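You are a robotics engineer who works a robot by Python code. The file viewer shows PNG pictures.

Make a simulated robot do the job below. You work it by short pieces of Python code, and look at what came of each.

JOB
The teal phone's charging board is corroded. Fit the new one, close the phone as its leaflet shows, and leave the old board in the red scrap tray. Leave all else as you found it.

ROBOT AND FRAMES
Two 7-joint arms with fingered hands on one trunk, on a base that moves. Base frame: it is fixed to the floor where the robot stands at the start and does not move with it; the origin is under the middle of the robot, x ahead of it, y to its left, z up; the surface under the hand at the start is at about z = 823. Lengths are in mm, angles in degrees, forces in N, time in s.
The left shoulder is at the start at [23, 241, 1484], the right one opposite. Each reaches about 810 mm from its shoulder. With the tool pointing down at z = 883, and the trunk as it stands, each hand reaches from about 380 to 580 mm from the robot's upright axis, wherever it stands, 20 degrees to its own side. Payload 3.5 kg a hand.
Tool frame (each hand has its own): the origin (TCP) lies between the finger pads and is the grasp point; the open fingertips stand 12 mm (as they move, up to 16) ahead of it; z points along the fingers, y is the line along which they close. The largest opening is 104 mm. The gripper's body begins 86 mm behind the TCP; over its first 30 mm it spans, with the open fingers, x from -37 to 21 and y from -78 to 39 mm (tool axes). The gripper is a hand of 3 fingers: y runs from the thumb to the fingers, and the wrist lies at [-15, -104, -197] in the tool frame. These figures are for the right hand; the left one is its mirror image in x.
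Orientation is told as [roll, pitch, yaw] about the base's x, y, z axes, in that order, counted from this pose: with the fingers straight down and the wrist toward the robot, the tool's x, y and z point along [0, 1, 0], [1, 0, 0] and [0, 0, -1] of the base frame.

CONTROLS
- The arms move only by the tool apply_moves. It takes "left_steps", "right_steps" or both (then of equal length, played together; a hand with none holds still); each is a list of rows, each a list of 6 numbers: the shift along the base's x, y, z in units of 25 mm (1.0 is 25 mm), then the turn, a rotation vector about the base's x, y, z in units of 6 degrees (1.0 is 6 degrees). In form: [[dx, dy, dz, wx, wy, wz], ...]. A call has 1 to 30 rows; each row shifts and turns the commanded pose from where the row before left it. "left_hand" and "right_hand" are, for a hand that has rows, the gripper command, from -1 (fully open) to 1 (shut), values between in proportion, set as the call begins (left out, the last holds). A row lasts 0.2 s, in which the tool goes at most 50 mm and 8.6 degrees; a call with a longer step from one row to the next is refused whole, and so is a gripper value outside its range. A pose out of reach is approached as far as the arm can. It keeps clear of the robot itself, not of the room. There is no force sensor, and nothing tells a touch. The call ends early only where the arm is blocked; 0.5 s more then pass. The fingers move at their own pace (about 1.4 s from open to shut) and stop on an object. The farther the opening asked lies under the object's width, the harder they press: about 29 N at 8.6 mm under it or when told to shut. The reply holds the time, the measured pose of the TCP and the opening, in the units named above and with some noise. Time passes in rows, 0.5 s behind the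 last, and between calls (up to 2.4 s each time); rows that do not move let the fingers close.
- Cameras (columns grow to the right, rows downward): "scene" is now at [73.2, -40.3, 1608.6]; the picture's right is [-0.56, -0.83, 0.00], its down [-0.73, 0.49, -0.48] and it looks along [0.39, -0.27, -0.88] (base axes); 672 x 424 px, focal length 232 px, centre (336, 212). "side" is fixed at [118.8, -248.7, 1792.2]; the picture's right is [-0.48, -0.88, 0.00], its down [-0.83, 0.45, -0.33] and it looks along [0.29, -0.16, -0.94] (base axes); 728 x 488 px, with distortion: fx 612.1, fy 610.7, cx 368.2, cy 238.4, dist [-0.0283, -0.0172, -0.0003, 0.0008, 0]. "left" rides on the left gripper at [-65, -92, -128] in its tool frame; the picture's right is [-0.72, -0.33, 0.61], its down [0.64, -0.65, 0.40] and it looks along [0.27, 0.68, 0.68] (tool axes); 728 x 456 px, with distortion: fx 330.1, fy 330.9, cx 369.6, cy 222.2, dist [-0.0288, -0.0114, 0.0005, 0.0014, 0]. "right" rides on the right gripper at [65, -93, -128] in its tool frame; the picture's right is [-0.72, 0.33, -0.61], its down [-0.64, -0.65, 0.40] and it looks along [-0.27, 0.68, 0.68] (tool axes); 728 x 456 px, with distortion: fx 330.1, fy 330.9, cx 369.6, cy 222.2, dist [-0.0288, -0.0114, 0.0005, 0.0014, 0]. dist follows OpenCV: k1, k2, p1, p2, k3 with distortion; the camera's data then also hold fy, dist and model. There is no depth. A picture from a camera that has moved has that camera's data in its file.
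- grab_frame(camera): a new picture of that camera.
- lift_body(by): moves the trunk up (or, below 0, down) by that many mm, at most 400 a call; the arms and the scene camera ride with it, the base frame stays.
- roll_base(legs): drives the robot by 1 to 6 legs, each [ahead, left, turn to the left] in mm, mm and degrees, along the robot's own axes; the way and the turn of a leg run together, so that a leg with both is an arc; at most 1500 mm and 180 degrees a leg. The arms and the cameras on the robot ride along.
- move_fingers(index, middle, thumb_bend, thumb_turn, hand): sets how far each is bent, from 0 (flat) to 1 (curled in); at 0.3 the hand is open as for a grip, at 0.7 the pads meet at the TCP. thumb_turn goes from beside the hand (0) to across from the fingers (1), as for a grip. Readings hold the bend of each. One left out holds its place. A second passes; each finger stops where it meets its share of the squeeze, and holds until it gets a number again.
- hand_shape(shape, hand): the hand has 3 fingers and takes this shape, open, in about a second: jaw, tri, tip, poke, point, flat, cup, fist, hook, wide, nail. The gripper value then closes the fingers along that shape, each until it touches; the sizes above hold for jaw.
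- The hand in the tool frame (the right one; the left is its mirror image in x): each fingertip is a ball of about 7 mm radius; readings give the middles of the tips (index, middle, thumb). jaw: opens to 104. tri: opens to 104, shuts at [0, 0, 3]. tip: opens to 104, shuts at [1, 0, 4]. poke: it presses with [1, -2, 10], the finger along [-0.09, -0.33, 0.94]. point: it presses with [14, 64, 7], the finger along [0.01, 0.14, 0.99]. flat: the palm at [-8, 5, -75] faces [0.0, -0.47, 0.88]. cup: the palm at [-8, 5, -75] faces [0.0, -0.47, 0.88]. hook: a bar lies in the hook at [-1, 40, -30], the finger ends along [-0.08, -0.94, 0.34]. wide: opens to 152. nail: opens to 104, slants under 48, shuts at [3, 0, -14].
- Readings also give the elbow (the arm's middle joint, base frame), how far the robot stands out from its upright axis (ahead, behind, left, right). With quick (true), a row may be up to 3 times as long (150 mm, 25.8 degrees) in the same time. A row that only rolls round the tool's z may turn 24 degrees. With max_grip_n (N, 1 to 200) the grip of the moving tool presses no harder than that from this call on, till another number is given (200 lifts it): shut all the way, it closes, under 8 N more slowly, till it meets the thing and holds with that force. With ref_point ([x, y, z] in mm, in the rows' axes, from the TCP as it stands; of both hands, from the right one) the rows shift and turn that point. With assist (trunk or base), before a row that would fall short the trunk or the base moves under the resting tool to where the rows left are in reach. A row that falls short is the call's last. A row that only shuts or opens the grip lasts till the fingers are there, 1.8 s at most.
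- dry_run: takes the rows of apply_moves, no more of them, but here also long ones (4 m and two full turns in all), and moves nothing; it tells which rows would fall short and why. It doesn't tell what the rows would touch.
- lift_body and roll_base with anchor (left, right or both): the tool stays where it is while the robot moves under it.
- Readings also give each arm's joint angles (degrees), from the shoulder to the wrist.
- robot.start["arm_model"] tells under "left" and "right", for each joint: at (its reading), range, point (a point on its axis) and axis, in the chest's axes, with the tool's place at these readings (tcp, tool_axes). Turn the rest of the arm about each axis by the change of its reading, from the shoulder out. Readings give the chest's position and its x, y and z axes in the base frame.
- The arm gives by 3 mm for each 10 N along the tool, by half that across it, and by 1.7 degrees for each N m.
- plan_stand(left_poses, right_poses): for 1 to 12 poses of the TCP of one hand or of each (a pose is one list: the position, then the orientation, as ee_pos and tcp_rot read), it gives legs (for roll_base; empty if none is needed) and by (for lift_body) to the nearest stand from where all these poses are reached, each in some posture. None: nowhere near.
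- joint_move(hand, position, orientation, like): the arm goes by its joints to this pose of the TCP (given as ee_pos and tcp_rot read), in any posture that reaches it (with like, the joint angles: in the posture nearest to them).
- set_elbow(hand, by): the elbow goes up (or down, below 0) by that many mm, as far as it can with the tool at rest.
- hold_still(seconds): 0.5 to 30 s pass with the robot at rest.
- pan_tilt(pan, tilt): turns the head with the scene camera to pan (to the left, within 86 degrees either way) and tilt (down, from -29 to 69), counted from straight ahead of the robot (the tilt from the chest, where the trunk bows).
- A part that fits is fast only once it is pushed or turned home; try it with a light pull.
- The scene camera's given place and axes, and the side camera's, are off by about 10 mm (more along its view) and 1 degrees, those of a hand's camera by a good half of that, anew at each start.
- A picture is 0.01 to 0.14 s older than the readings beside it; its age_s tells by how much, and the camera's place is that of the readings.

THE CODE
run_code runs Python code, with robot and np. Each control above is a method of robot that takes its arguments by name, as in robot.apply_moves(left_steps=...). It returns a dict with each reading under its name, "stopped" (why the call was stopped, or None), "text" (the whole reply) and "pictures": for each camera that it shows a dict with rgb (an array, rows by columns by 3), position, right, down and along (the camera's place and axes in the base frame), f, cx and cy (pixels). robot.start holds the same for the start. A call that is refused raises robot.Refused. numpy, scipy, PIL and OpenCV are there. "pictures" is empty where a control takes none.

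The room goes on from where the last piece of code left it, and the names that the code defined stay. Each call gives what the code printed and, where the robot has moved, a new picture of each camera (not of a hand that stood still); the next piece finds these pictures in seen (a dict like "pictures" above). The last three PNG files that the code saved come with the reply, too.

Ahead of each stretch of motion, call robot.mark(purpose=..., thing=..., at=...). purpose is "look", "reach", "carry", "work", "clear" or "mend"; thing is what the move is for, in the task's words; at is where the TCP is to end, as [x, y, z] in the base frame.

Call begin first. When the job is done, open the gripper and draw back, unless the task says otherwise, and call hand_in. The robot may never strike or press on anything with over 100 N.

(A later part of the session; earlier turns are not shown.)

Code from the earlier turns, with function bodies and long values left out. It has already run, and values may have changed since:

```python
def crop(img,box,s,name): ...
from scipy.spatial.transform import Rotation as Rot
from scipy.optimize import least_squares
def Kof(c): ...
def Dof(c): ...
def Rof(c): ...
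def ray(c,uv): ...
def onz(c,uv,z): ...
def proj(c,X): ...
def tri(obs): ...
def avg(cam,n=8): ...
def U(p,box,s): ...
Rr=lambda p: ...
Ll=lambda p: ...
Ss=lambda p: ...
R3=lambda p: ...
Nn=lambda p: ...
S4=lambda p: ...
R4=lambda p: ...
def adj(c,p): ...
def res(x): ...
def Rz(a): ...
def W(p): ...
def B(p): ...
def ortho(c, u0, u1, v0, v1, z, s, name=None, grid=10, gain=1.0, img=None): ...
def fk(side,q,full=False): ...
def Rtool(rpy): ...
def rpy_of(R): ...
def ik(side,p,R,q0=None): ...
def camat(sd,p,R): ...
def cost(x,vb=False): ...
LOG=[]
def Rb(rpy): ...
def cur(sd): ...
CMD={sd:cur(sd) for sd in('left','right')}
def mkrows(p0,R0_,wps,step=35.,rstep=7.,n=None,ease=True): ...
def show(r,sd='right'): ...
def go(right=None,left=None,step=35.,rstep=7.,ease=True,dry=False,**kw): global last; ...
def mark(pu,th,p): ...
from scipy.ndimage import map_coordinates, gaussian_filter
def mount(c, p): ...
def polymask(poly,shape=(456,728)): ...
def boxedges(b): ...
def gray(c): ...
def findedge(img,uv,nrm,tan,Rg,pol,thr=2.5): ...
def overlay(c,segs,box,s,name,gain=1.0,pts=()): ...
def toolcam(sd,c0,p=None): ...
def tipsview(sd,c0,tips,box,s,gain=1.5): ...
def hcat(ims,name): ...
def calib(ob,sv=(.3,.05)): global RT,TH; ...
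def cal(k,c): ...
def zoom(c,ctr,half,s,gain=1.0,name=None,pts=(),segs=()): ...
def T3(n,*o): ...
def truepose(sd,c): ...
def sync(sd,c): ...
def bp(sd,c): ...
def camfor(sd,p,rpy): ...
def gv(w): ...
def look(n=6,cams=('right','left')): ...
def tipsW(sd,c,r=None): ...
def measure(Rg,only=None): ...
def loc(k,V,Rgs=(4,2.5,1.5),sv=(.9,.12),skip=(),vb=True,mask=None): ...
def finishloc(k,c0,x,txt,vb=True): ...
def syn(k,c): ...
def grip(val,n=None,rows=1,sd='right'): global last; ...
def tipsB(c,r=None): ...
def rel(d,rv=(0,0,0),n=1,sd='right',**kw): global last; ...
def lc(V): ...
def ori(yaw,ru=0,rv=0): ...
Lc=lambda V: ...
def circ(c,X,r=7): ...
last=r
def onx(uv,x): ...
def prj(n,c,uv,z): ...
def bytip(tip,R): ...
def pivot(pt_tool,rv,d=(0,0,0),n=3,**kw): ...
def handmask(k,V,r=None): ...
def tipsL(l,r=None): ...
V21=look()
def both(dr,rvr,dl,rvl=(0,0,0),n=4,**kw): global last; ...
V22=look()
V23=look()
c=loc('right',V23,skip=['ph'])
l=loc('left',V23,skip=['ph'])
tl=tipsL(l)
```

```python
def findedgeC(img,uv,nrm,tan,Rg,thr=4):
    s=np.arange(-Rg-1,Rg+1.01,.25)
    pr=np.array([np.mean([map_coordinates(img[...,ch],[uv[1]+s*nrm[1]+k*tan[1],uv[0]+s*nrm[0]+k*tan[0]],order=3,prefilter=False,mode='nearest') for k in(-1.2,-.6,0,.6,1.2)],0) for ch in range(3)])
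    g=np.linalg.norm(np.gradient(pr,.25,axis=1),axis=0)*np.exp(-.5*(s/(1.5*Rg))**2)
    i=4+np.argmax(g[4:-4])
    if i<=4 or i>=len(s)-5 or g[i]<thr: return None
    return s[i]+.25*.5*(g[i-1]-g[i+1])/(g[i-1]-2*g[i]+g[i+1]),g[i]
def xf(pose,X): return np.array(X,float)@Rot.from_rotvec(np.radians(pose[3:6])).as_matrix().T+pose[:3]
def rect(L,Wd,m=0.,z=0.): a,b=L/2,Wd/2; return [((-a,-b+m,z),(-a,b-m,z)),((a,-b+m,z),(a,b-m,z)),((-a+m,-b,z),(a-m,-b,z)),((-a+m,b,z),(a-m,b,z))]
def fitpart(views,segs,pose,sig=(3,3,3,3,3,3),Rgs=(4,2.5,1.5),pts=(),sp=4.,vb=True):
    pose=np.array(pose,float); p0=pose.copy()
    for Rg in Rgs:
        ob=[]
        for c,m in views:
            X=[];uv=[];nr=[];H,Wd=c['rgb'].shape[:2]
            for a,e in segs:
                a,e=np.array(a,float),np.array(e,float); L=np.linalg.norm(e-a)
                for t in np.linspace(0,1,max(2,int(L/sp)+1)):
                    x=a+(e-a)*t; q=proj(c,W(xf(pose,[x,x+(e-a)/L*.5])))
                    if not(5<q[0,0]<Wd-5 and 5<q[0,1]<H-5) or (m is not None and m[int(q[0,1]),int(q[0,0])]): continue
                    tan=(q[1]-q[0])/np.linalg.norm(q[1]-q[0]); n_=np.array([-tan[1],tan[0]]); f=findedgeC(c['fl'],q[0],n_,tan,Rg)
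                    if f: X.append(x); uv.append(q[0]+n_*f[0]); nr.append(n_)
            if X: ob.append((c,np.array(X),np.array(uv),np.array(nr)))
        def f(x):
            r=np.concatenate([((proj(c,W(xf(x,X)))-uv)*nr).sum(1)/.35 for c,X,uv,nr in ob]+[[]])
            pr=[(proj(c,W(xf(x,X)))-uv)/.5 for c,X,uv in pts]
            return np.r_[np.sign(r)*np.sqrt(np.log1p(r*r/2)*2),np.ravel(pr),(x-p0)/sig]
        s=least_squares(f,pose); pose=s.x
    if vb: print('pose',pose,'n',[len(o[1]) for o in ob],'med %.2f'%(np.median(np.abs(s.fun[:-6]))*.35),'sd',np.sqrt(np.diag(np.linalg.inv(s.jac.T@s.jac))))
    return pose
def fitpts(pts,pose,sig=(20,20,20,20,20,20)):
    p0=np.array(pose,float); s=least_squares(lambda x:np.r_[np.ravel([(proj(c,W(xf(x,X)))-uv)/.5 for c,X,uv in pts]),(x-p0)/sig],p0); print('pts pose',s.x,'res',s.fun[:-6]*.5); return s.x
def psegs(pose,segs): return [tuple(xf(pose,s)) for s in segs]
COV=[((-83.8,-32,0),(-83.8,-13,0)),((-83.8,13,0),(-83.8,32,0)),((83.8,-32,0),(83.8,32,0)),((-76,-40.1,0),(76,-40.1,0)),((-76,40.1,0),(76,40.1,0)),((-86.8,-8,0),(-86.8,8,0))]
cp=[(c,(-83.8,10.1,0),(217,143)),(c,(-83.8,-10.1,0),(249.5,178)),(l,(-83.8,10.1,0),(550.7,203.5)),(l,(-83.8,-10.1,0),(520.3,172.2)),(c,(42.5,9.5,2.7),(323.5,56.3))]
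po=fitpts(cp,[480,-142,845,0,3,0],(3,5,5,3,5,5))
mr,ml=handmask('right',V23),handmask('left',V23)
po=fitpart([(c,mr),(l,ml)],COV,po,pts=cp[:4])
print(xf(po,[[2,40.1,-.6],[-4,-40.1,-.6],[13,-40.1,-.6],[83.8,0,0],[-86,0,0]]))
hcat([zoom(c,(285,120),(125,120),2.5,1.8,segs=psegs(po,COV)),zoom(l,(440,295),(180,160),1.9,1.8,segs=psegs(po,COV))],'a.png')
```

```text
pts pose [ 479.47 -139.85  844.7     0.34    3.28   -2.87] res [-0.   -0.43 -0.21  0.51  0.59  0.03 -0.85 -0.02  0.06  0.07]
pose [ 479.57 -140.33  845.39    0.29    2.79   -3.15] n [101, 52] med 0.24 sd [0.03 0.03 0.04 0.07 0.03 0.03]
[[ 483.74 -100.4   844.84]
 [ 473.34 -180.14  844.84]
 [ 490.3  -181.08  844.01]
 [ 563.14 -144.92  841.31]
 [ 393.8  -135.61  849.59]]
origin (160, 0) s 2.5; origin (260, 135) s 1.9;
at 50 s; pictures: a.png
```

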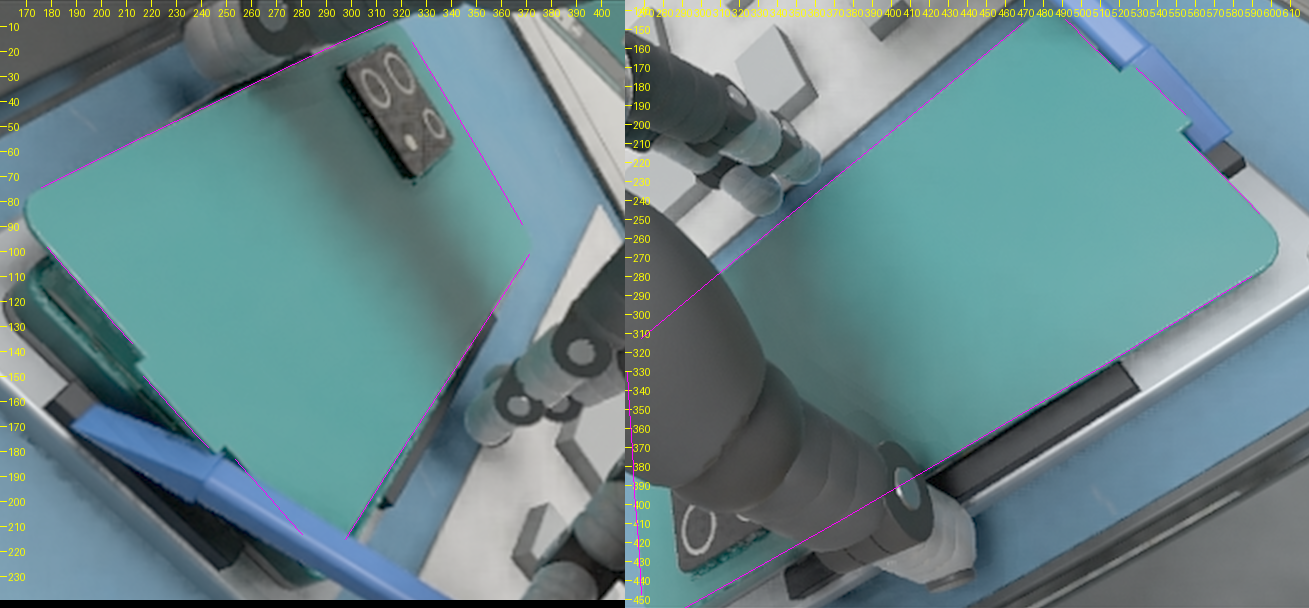

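```python
mark('work','back cover tab, with the pry tool',B(CMD['right'][0])+[0.5,-5,6])
r=rel([0.5,-5,6],n=3)
V24=look(); c=loc('right',V24,skip=['ph']); l=loc('left',V24,skip=['ph']); tl=tipsL(l); print(tl)
mr,ml=handmask('right',V24),handmask('left',V24)
best=None
po=fitpart([(c,mr),(l,ml)],COV,po+[0,-2.5,2.7,0,1.8,1.6],Rgs=(7,5,3,1.5))
print(xf(po,[[2,40.1,-.6],[-4,-40.1,-.6],[13,-40.1,-.6],[83.8,0,0],[-86,0,0]]))
hcat([zoom(c,(285,120),(125,120),2.5,1.8,segs=psegs(po,COV)),zoom(l,(440,295),(180,160),1.9,1.8,segs=psegs(po,COV))],'a.png')
```

```text
right t 51.1 bench [ 392.35 -220.19  869.8 ] [-15.7   -1.    -4.18] w 2.6 tips [[8.4, 5.9, -13.9], [-9.5, -2.7, -57.8], [4.2, -11.6, -15.2]] bend [0.76, 1.0, 0.5, 1.0] stop None []
right true [ 392.79 -221.62  872.02] [-15.66  -0.98  -4.14]
left true [ 480.88 -143.75  845.39] [ -2.42  -1.   -90.01]
right n 54 med 0.12 dv [-0.87 -0.57 -1.48  0.05  0.05  0.05] TCP [ 392.14 -219.99  872.42] [-15.64  -1.06  -4.14] minus cmd [0.26 1.27 3.66]
left n 33 med 0.05 dv [-1.12  0.45  0.31 -0.   -0.01  0.05] TCP [ 482.12 -144.05  845.68] [ -2.38  -0.99 -90.03] minus cmd [-1.88  1.45 -2.82]
[[ 475.85 -197.89  843.37]
 [ 493.19 -197.73  841.74]
 [ 481.84  -89.4   842.04]]
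pose [ 481.62 -141.26  850.51    1.8     6.62   -2.98] n [68, 22] med 0.17 sd [0.06 0.06 0.08 0.2  0.07 0.04]
[[ 485.69 -101.31  850.83]
 [ 475.43 -181.06  849.24]
 [ 492.3  -181.91  847.27]
 [ 564.75 -145.45  840.78]
 [ 396.31 -136.96  860.5 ]]
origin (160, 0) s 2.5; origin (260, 135) s 1.9;
at 51 s; pictures: scene, right, side, a.png
```

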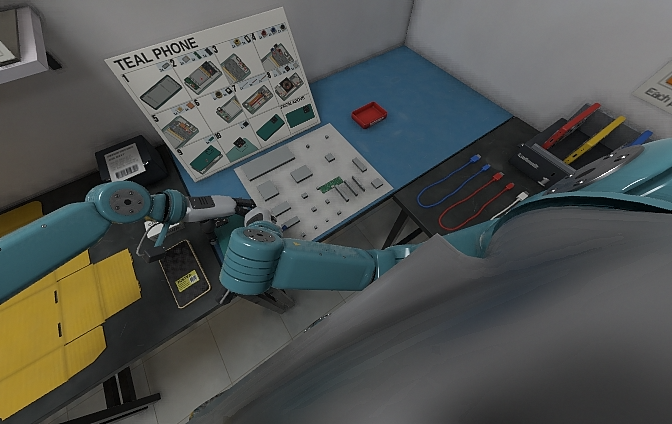

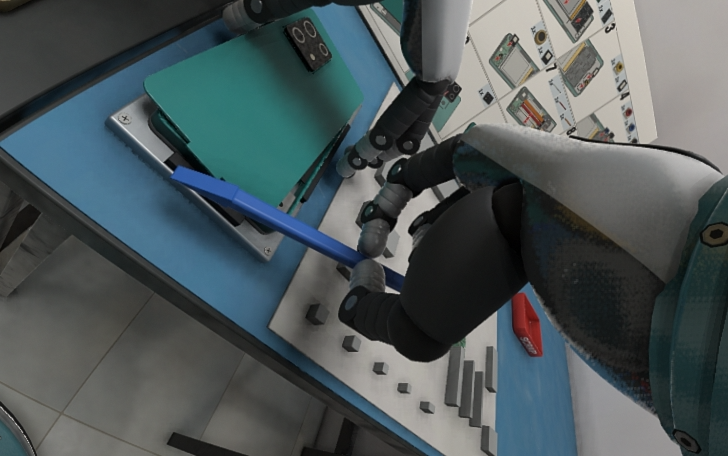

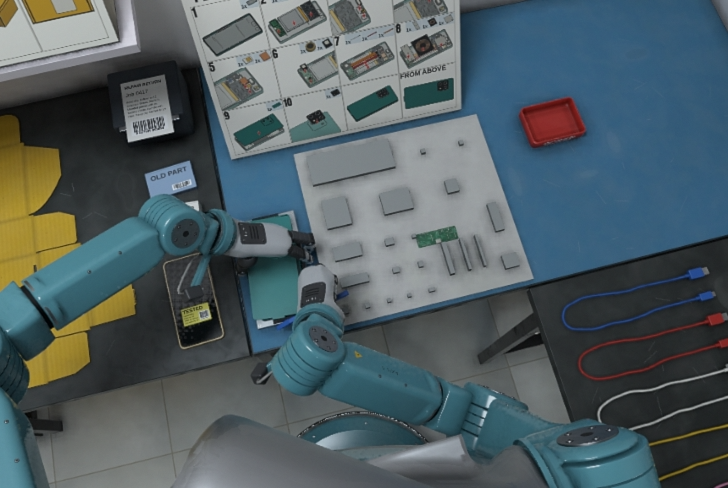

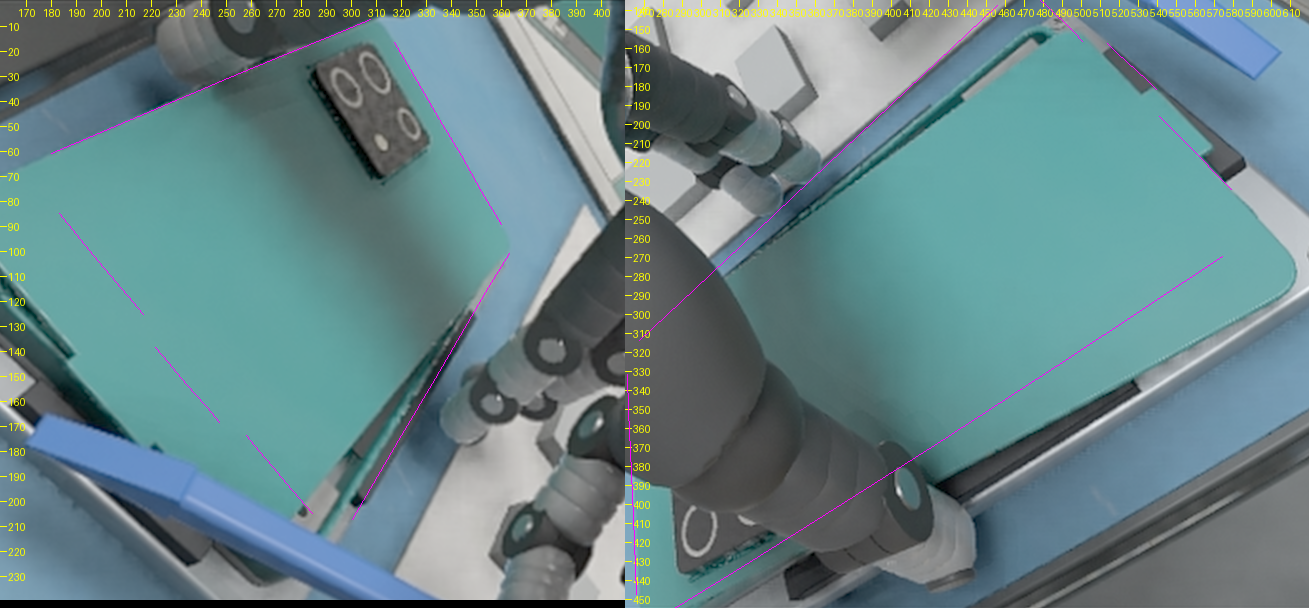

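```python
hcat([zoom(c,(210,175),(50,45),7,1.8),zoom(l,(560,165),(50,60),6,1.8)],'a.png')
cp=[(l,(-83.8,10.1,0),(559.5,203.5)),(l,(-83.8,-10.1,0),(530.7,184)),(c,(-83.8,10.1,0),(188.5,142)),(c,(42.5,9.5,2.7),(311.5,56.7))]
po=fitpts(cp,[480,-136,841.3,0,0,-6],(5,8,2,2,2,8))
po=fitpart([(c,mr),(l,ml)],COV,po,Rgs=(5,3,1.5))
print(xf(po,[[2,40.1,-.6],[-4,-40.1,-.6],[13,-40.1,-.6],[83.8,0,0],[-86,0,0]]))
zoom(l,(440,195),(200,195),2.8,1.8,'b.png',segs=psegs(po,COV));
```

```text
origin (160, 130) s 7; origin (510, 105) s 6; pts pose [ 477.46 -137.75  841.31   12.29    1.72   -3.13] res [ 1.93  3.96  1.62 -2.42  4.47  1.4  -0.22 -0.69]
pose [ 478.86 -138.86  842.48    1.83    0.43   -4.44] n [102, 42] med 0.22 sd [0.03 0.04 0.05 0.11 0.04 0.03]
[[ 483.96  -99.04  843.13]
 [ 471.77 -178.49  840.65]
 [ 488.71 -179.81  840.5 ]
 [ 562.41 -145.34  841.74]
 [ 393.13 -132.22  843.24]]
origin (240, 0) s 2.8;
at 51 s; pictures: a.png, b.png
```

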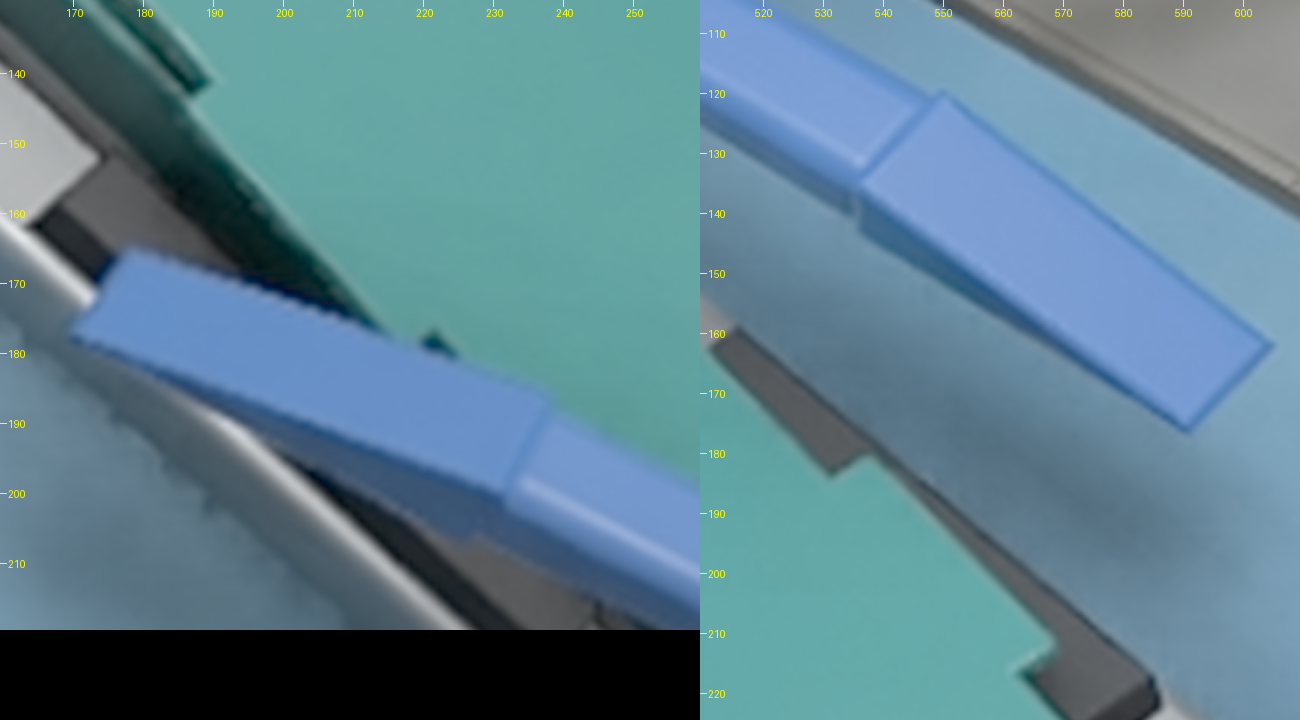

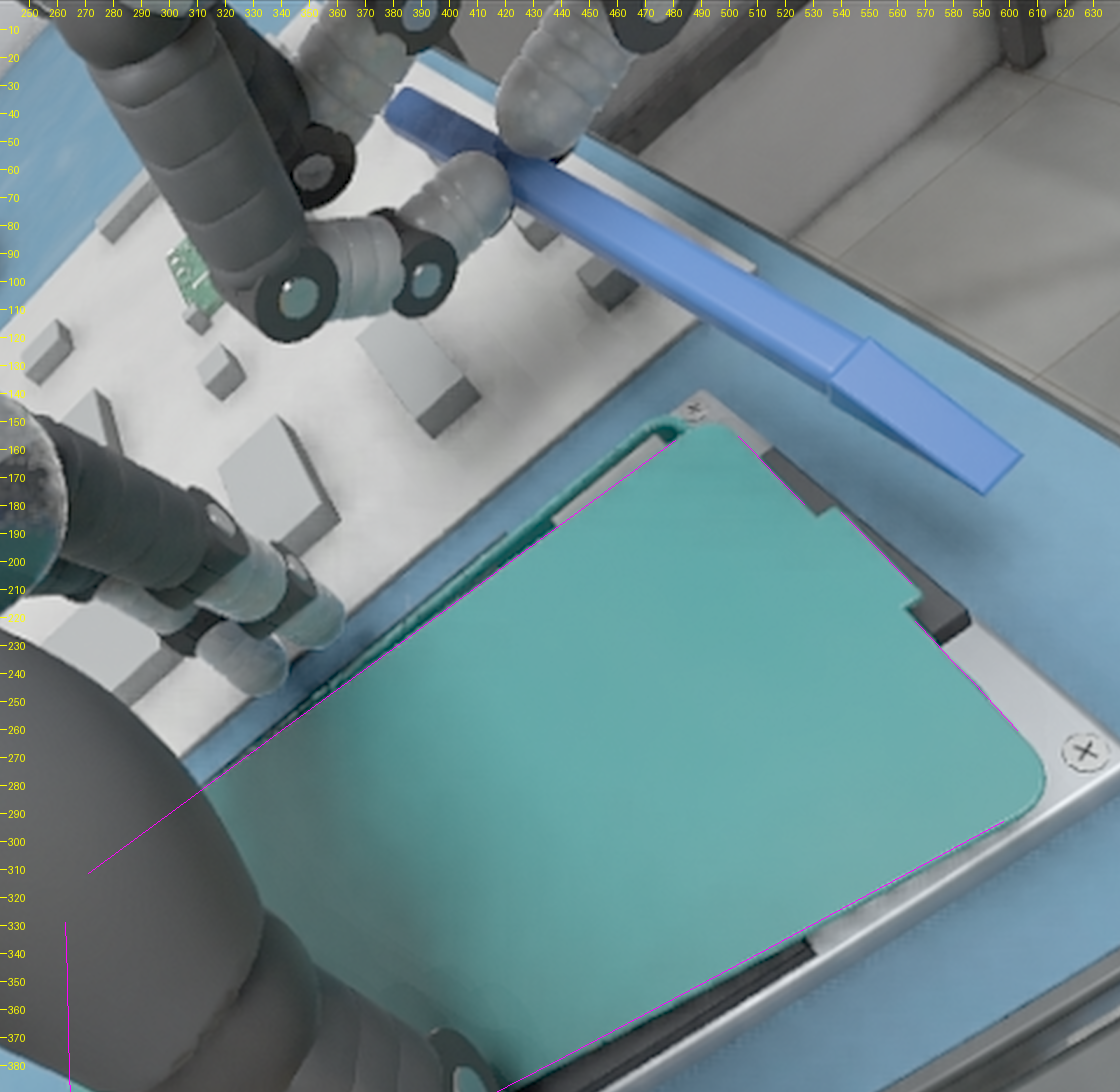

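```python
a=T3('tipfar',(c,(178,164.5)),(l,(591,176.5))); b=T3('tipnear',(c,(169,177)),(l,(605,162)))
e=T3('shfar',(c,(238,186.5)),(l,(536,135))); f=T3('shnear',(c,(231.5,201)),(l,(550,119.7)))
g=T3('shfar bottom',(l,(536.3,143)),(c,(234,192)))
Q=(np.array([a,b,e,f])-c['tcp'])@c['Rt']; print(Q)
tipm=(Q[0]+Q[1])/2; shm=(Q[2]+Q[3])/2
ey=(Q[0]-Q[1])+(Q[2]-Q[3]); ey/=np.linalg.norm(ey); sl=tipm-shm; sl-=ey*(sl@ey); print(np.linalg.norm(sl)); sl/=np.linalg.norm(sl)
ex=Rot.from_rotvec(ey*np.radians(16.2)).apply(sl); print('axis',ex,'ey',ey)
for d in(60,80,93,126): print(d,tipm-ex*d)
```

```text
tipfar [ 380.09 -125.56  848.55] [[-0.4, -0.1], [-0.4, -0.1]]
tipnear [ 373.16 -126.73  848.61] [[-0.2, -0.0], [-0.2, -0.1]]
shfar [ 383.84 -146.39  861.11] [[-0.6, -0.1], [-0.6, -0.2]]
shnear [ 376.35 -148.01  861.14] [[-0.8, -0.1], [-0.8, -0.3]]
shfar bottom [ 384.32 -147.77  855.58] [[-0.8, -0.3], [-0.8, -0.1]]
[[ 96.2  -19.28  -2.51]
 [ 94.54 -26.11  -2.24]
 [ 73.1  -13.8   -8.99]
 [ 70.98 -21.16  -8.56]]
24.74472845060927
axis [ 0.97 -0.26 -0.02] ey [ 0.26  0.97 -0.05]
60 [37.42 -7.19 -1.2 ]
80 [18.11 -2.02 -0.81]
93 [ 5.55  1.34 -0.56]
126 [-26.32   9.86   0.09]
at 51 s; pictures: none, as the robot has not moved
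```

```python
syn('right',c)
Rp=ori(-14,2,0); pin=np.array([395.0,-361,819.0]); tcp=pin-Rp@np.array([6.3,-2.8,0])
mark('carry','pry tool',tcp)
r=go(right=[([390,-290,858],ori(-11,-4,0)),(tcp+[0,0,20],Rp),(tcp,Rp)],step=24,max_grip_n=6)
V25=look(cams=('right',)); c=loc('right',V25,skip=['ph'])
zoom(c,(300,220),(130,100),4,1.4,'a.png');
```

```text
right t 53.3 bench [ 397.46 -367.38  822.9 ] [  1.8   -0.3  -14.18] w 4.1 tips [[3.5, 7.3, -14.3], [-9.5, -2.7, -57.8], [4.2, -11.6, -15.2]] bend [0.75, 1.0, 0.5, 1.0] stop None []
right true [ 397.68 -369.99  823.62] [  1.73  -0.32 -14.2 ]
right n 117 med 0.10 dv [-1.42 -0.71 -1.08  0.07  0.01 -0.03] TCP [ 397.58 -368.05  823.91] [  1.73  -0.37 -14.14] minus cmd [ 1.38 -0.26  5.15]
origin (170, 120) s 4;
at 53 s; pictures: scene, right, side, a.png
```

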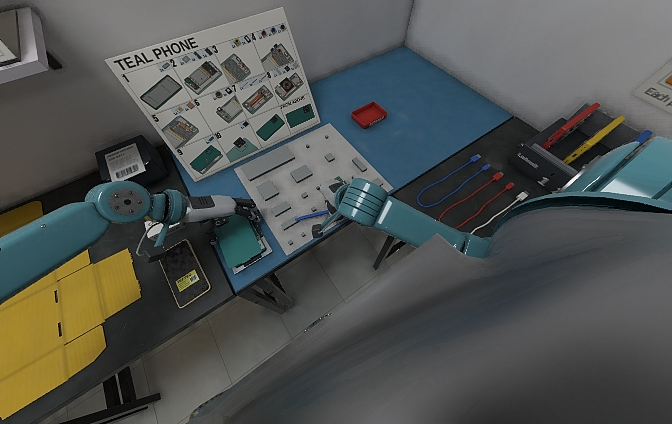

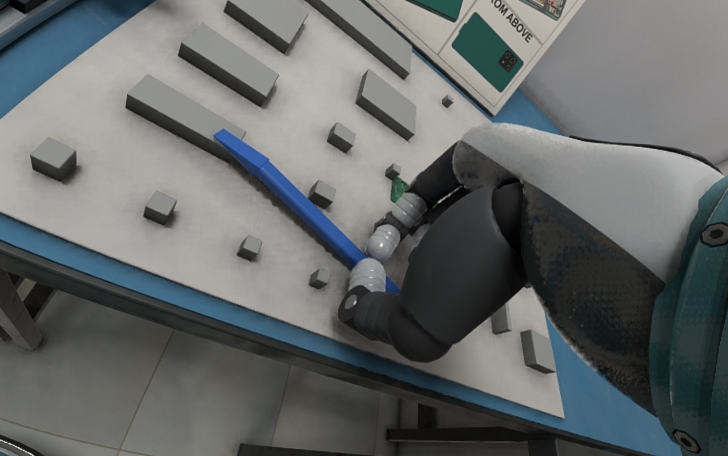

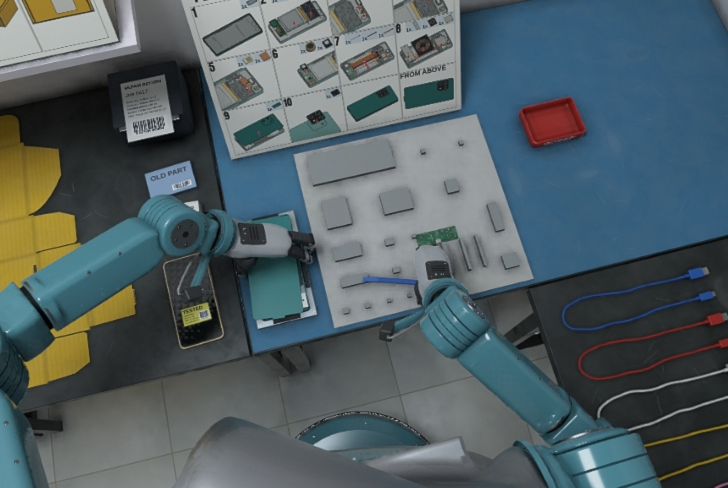

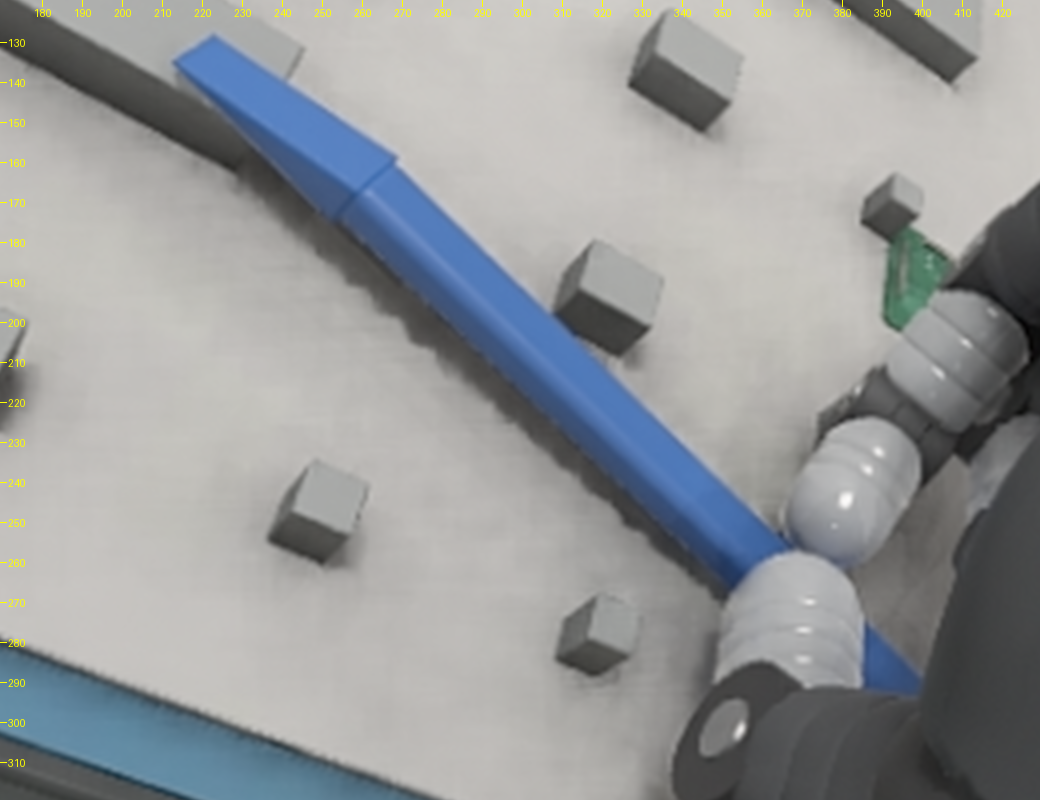

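```python
mark('mend','pry tool',[396,-364,818.5])
r=go(right=[([396,-367,826],ori(-12,2,0)),([396,-364.5,826],ori(1.5,0,0))],step=10,rstep=5)
V26=look(cams=('right',)); c=loc('right',V26,skip=['ph']); syn('right',c)
r=go(right=[([395.5,-363.5,818.3],ori(1.5,0,0))],step=5)
V27=look(cams=('right',)); c=loc('right',V27,skip=['ph'])
prj('tip',c,(212,138),824)
zoom(c,(300,220),(130,100),3,1.4,'a.png');
```

```text
right t 54.5 bench [ 395.57 -363.74  824.2 ] [-0.2   0.2   1.32] w 2.9 tips [[3.9, 6.1, -13.0], [-9.5, -2.7, -57.8], [4.2, -11.6, -15.2]] bend [0.75, 1.0, 0.5, 1.0] stop None []
right true [ 396.69 -366.06  824.41] [-0.18  0.24  1.35]
right n 115 med 0.11 dv [-0.83 -0.4  -0.99  0.01  0.08 -0.  ] TCP [ 396.09 -365.1   824.89] [-0.23  0.18  1.33] minus cmd [ 0.09 -0.6  -1.11]
right t 55.2 bench [ 396.16 -362.45  819.5 ] [ 0.   -0.7   1.32] w 4.0 tips [[4.6, 6.3, -14.1], [-9.5, -2.7, -57.8], [4.2, -11.6, -15.2]] bend [0.75, 1.0, 0.5, 1.0] stop None []
right true [ 396.52 -363.61  821.09] [-0.09 -0.73  1.29]
right n 112 med 0.11 dv [-1.2  -0.68 -0.94  0.    0.01  0.03] TCP [ 395.91 -362.09  821.28] [-0.07 -0.75  1.26] minus cmd [0.41 1.41 2.98]
tip [ 396.22 -265.82  824.  ]
origin (170, 120) s 3;
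at 55 s; pictures: scene, right, side, a.png
```

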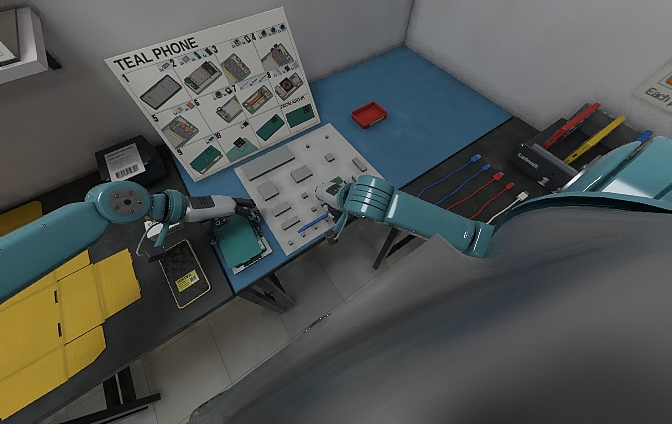

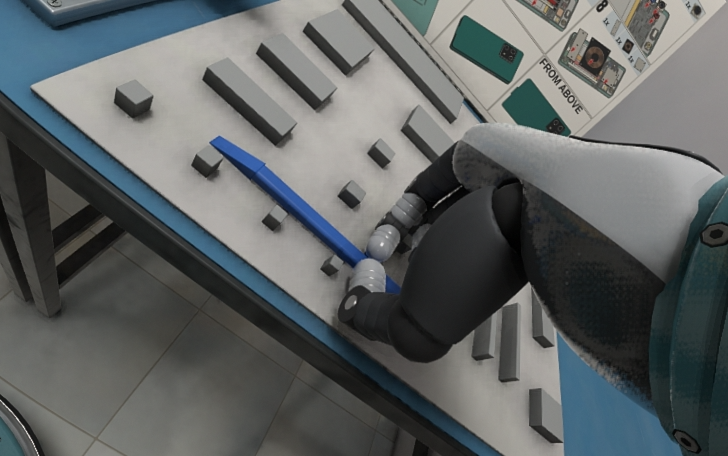

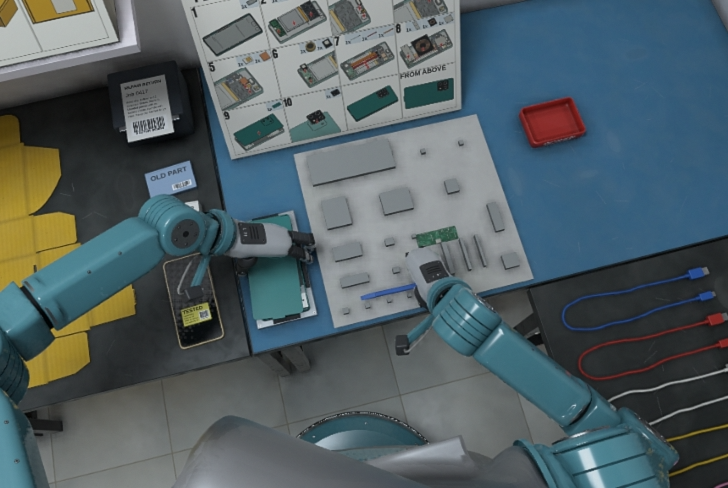

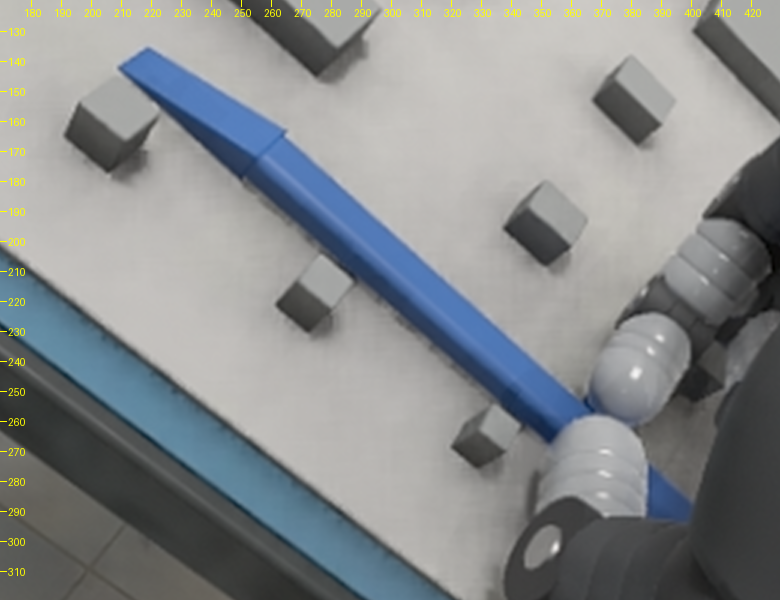

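```python
mark('clear','pry tool',[375,-300,875])
r=rel([0,0,2],n=1,right_hand=gv(18))
r=grip(gv(18))
syn('left',l)
mark('reach','back cover',[484,-141.5,845.4])
r=go(right=[([395,-363,845],ori(1.5)),([375,-300,875],ori(10))],left=[([484,-142,845.4],ori(-90,.3,0))]*2,step=22)
V28=look(); c=loc('right',V28,skip=['ph']); l=loc('left',V28,skip=['ph']); tl=tipsL(l); print(tl)
mr,ml=handmask('right',V28),handmask('left',V28)
po=fitpart([(c,mr),(l,ml)],COV,po,Rgs=(3,2,1.5))
print(xf(po,[[2,40.1,-.6],[-4,-40.1,-.6],[13,-40.1,-.6],[83.8,0,0],[-86,0,0]]))
zoom(c,(470,-150,841),(130,80),5,1.8,'a.png',segs=[s for x in tl for s in circ(c,x)]);
```

```text
right t 55.9 bench [ 394.52 -363.71  818.3 ] [ 0.   -0.6   1.32] w 6.9 tips [[2.9, 9.9, -14.4], [-9.5, -2.7, -57.8], [4.4, -13.0, -15.1]] bend [0.75, 1.0, 0.5, 1.0] stop None []
right t 56.7 bench [ 394.65 -363.78  818.5 ] [-0.1  -0.6   1.32] w 17.7 tips [[2.8, 15.8, -14.1], [-9.8, -4.1, -48.3], [3.2, -16.6, -15.2]] bend [0.72, 0.94, 0.5, 1.0] stop None []
right t 58.4 bench [ 375.89 -300.68  875.8 ] [ 0.2  -0.2  10.12] w 17.7 tips [[2.8, 15.8, -14.1], [-9.8, -4.1, -48.3], [3.2, -16.6, -15.2]] bend [0.72, 0.93, 0.5, 1.0] stop None []
left t 58.4 bench [ 482.7  -141.78  844.7 ] [  0.     0.3  -90.08] w 94.0 tips [[-6.1, 53.8, 3.5], [11.3, 53.6, 4.4], [-0.2, -54.7, 2.7]] bend [0.34, 0.34, 0.33, 0.98] stop None []
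right true [ 375.61 -301.25  877.55] [ 0.06 -0.25 10.08]
left true [ 482.47 -142.35  845.46] [ -0.09   0.27 -89.98]
right n 131 med 0.08 dv [-0.53 -0.31 -0.47  0.04 -0.08  0.08] TCP [ 375.15 -300.33  877.53] [ 0.17 -0.25 10.08] minus cmd [ 0.15 -0.33  2.53]
left n 81 med 0.09 dv [-1.73  1.13 -0.13  0.09 -0.01 -0.03] TCP [ 484.26 -142.3   846.22] [ -0.14   0.19 -90.01] minus cmd [ 0.26 -0.3   0.82]
[[ 478.14 -196.09  842.56]
 [ 495.54 -195.89  841.62]
 [ 484.07  -87.59  843.7 ]]
pose [ 478.95 -138.54  842.61    1.12    0.48   -3.99] n [51, 60] med 0.19 sd [0.03 0.04 0.07 0.06 0.06 0.05]
[[ 483.73  -98.67  842.76]
 [ 472.16 -178.25  841.27]
 [ 489.12 -179.43  841.12]
 [ 562.54 -144.36  841.84]
 [ 393.16 -132.57  843.39]]
origin (128, -18) s 5;
at 58 s; pictures: scene, right, side, a.png
```

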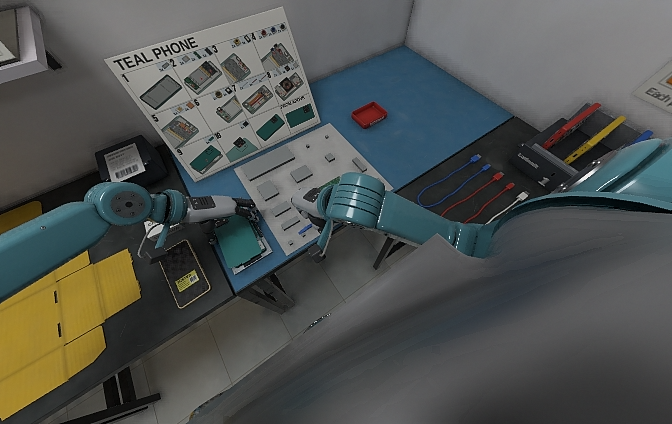

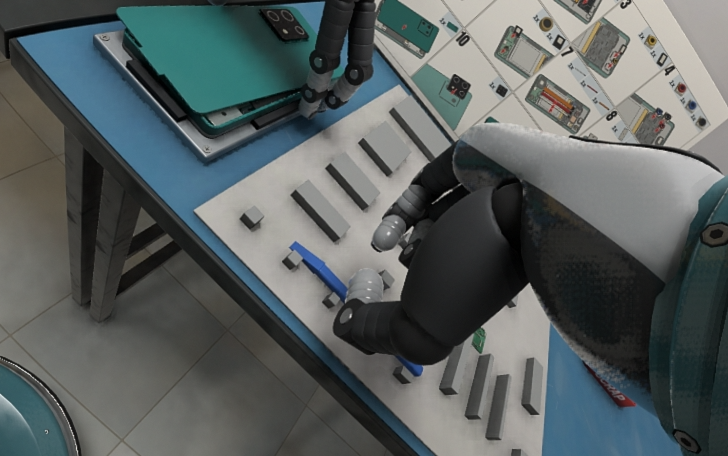

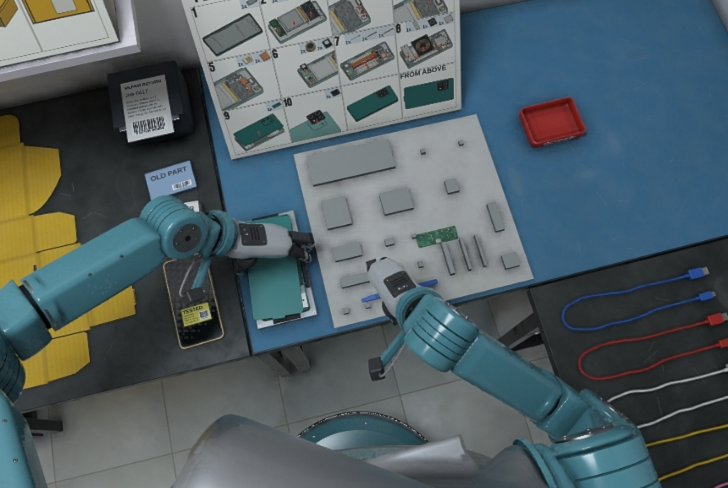

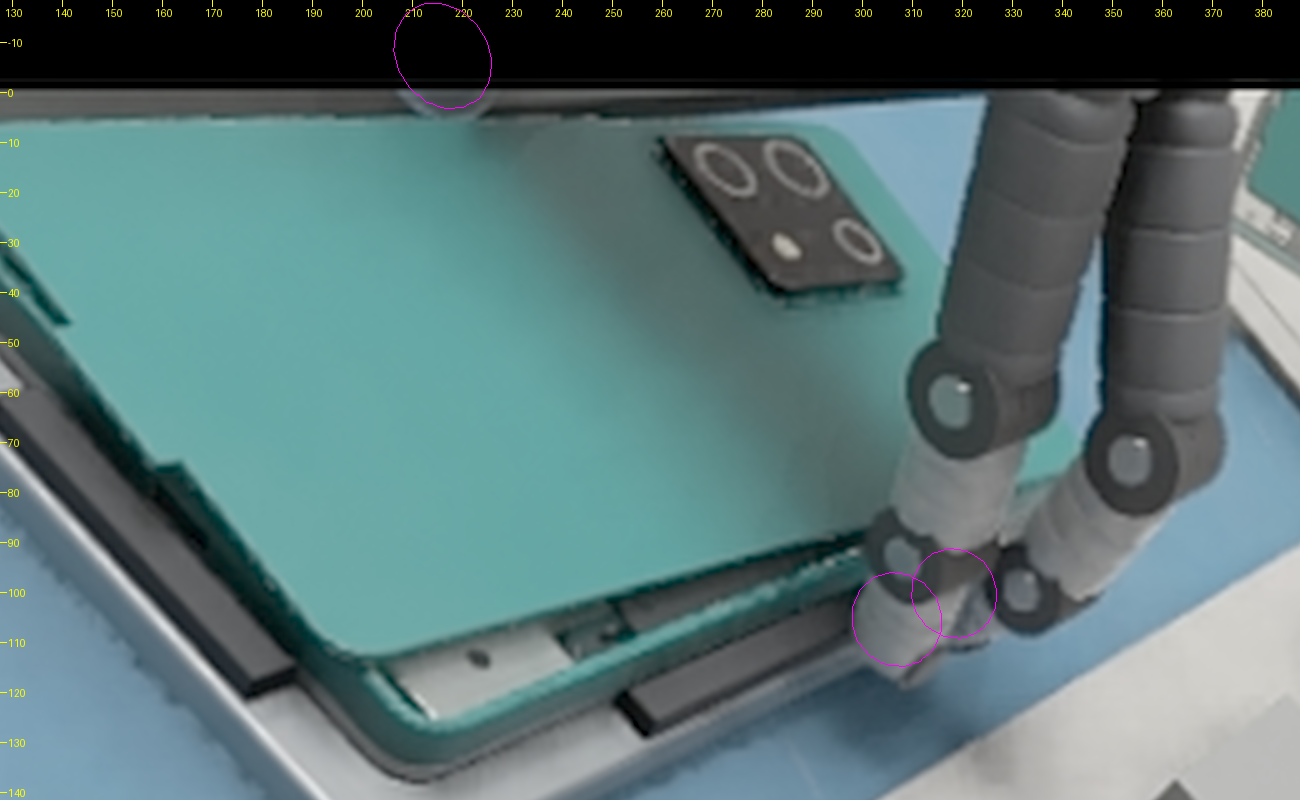

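```python
mark('reach','back cover',[484,-142,845.4])
r=grip(1,4,sd='left')
V29=look(4)
p0=B(CMD['left'][0])
mark('carry','back cover',p0+[0,-2,10])
r=go(left=[(p0+[0,-.3,2.4],ori(-90,3.3,0)),(p0+[0,-2.2,4.5],ori(-90,3.3,0)),(p0+[0,-2.2,10],ori(-90,1.5,0))],step=3,rstep=2.5,ease=False)
V30=look(4); c=loc('right',V30,skip=['ph']); l=loc('left',V30,skip=['ph']); tl=tipsL(l); print(tl)
c29=loc('right',V29,skip=['ph'],vb=False)
hcat([zoom(cc,(245,75),(125,75),2.8,1.8) for cc in(c29,c)],'a.png')
```

```text
left t 60.0 bench [ 482.7  -141.78  844.7 ] [ -0.2    0.1  -89.98] w 76.4 tips [[-6.0, 45.2, 4.2], [10.5, 46.0, 4.2], [0.2, -45.8, 2.8]] bend [0.4, 0.4, 0.41, 0.99] stop None []
right true [ 375.48 -301.21  877.55] [ 0.07 -0.26 10.04]
left true [ 482.43 -142.43  845.52] [ -0.1    0.23 -89.94]
left t 61.2 bench [ 483.41 -145.62  854.5 ] [  0.     1.5  -89.98] w 76.1 tips [[-6.0, 45.2, 4.2], [10.5, 46.0, 4.2], [0.2, -45.8, 2.8]] bend [0.41, 0.4, 0.42, 0.99] stop None []
right true [ 375.61 -301.27  877.55] [ 0.07 -0.27 10.04]
left true [ 483.63 -145.47  856.25] [ -0.08   1.69 -90.  ]
right n 132 med 0.09 dv [-0.58 -0.29 -0.49  0.05 -0.07  0.08] TCP [ 375.12 -300.33  877.53] [ 0.19 -0.27 10.05] minus cmd [ 0.12 -0.33  2.53]
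left n 74 med 0.06 dv [ 0.31  1.26  0.68  0.04 -0.04 -0.07] TCP [ 484.4  -145.07  855.17] [ -0.11   1.62 -89.95] minus cmd [ 0.4  -0.87 -0.23]
[[ 478.43 -190.14  849.71]
 [ 494.93 -190.93  849.66]
 [ 484.55  -99.21  853.66]]
origin (120, 0) s 2.8; origin (120, 0) s 2.8;
at 61 s; pictures: scene, left, side, a.png
```

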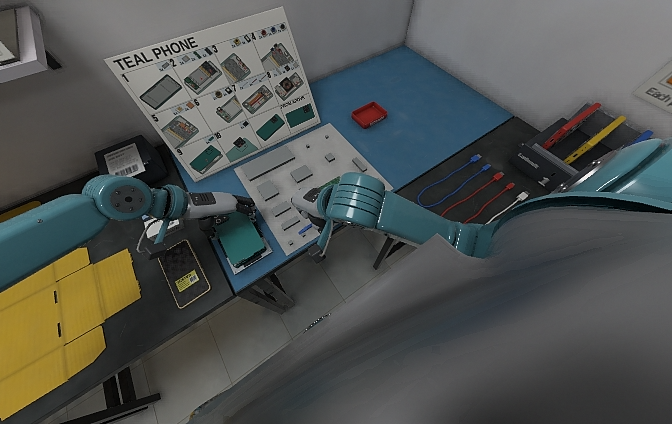

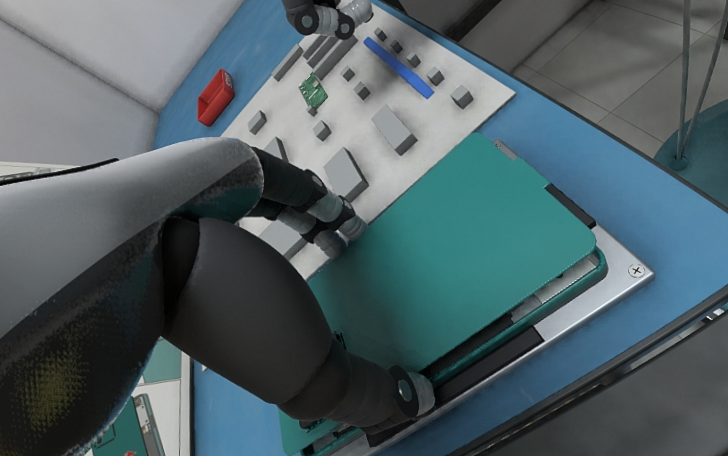

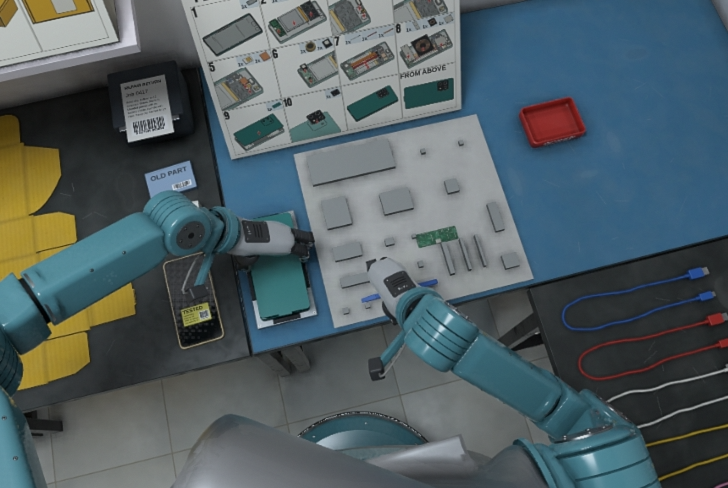

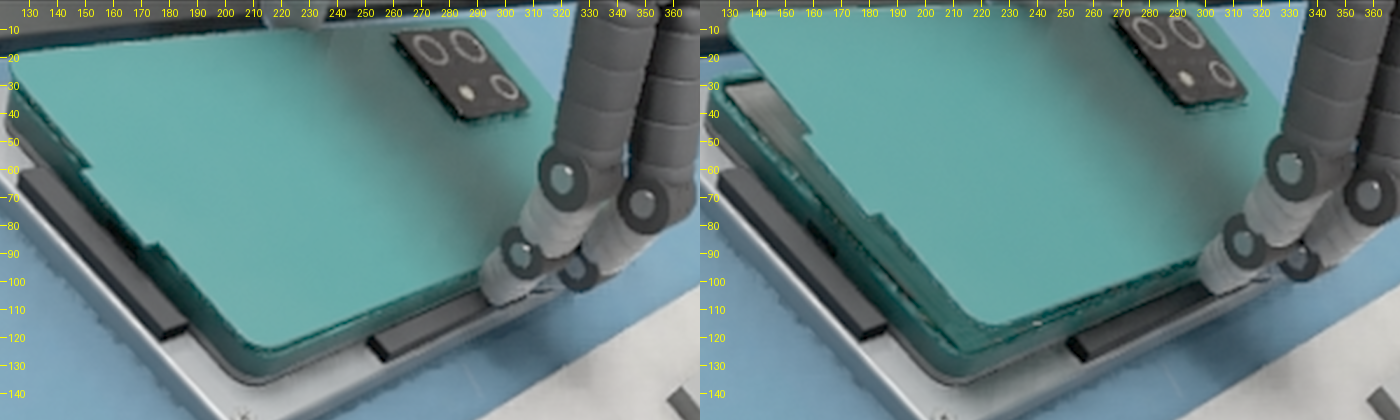

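```python
mr,ml=handmask('right',V30),handmask('left',V30)
po=fitpts([(l,(-83.8,-10.1,0),(545,186)),(c,(-83.8,-10.1,0),(182,76)),(c,(-83.8,10.1,0),(159.5,47.5))],[479.7,-145,851.5,2.5,0,0],(3,3,3,1,1,1))
po=[479.7,-145,851.8,2.5,0,0]
po=fitpart([(c,mr),(l,ml)],COV,po,Rgs=(6,4,2.5,1.5))
zoom(l,(440,285),(200,170),2,1.8,'a.png',segs=psegs(po,COV))
def inhand(cam,pose): Rp=Rot.from_rotvec(np.radians(pose[3:6])).as_matrix(); return cam['Rt'].T@(pose[:3]-cam['tcp']),cam['Rt'].T@Rp
def handfor(ih,pose): Rp=Rot.from_rotvec(np.radians(pose[3:6])).as_matrix(); R=Rp@ih[1].T; return np.array(pose[:3],float)-R@ih[0],R
IH=inhand(l,po); print(IH[0])
tg=handfor(IH,[535,-261.5,834.6,0,0,0]); print(tg[0],rpy_of(tg[1]))
```

```text
pts pose [ 480.58 -154.18  844.36    5.64   -0.74  -12.65] res [-13.59   0.54 -12.3    1.03  -5.83  -0.07]
pose [ 479.68 -145.66  851.73    2.15    2.19   -0.49] n [36, 49] med 0.24 sd [0.04 0.07 0.07 0.11 0.06 0.07]
origin (240, 115) s 2; [-4.71  0.67  3.43]
[ 539.57 -260.75  838.2 ] [  2.07  -0.55 -89.44]
at 61 s; pictures: a.png
```

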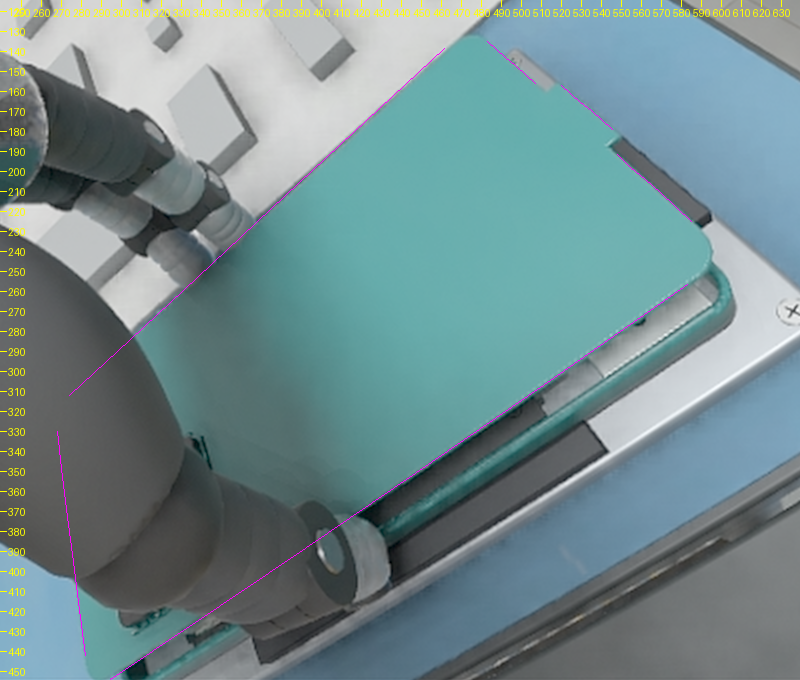

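```python
syn('left',l)
mark('carry','back cover',tg[0])
r=go(left=[([488,-152,868],tg[1]),([530,-245,864],tg[1]),(tg[0]+[0,0,12],tg[1]),(tg[0],tg[1])],step=22)
V31=look(4); c=loc('right',V31,skip=['ph','A','D','cov']); l=loc('left',V31,skip=['ph','A','D','cov'])
mr,ml=handmask('right',V31),handmask('left',V31)
po=fitpart([(c,mr),(l,ml)],COV,[535,-261.5,834.6,0,0,0],Rgs=(6,4,2.5,1.5))
zoom(c,(215,75),(125,75),5,1.5,'a.png');
```

```text
left t 63.4 bench [ 538.98 -261.05  838.2 ] [  2.1   -0.4  -89.48] w 76.1 tips [[-6.0, 45.2, 4.2], [10.5, 46.0, 4.2], [0.2, -45.8, 2.8]] bend [0.41, 0.4, 0.42, 0.99] stop None []
right true [ 375.58 -301.07  877.67] [ 0.07 -0.28 10.05]
left true [ 538.85 -261.01  838.38] [  2.07  -0.58 -89.56]
right n 82 med 0.15 dv [-0.51 -0.58 -0.4  -0.02 -0.11  0.03] TCP [ 375.18 -300.06  877.64] [ 0.16 -0.2  10.06] minus cmd [ 0.18 -0.06  2.64]
left n 81 med 0.14 dv [-0.95  1.54 -0.15  0.07  0.04 -0.13] TCP [ 540.22 -260.3   838.41] [  1.93  -0.65 -89.54] minus cmd [0.65 0.44 0.22]
pose [ 535.55 -261.13  834.63    0.59    0.05   -0.23] n [50, 50] med 0.07 sd [0.03 0.05 0.06 0.07 0.05 0.05]
origin (90, 0) s 5;
at 63 s; pictures: scene, left, side, a.png
```

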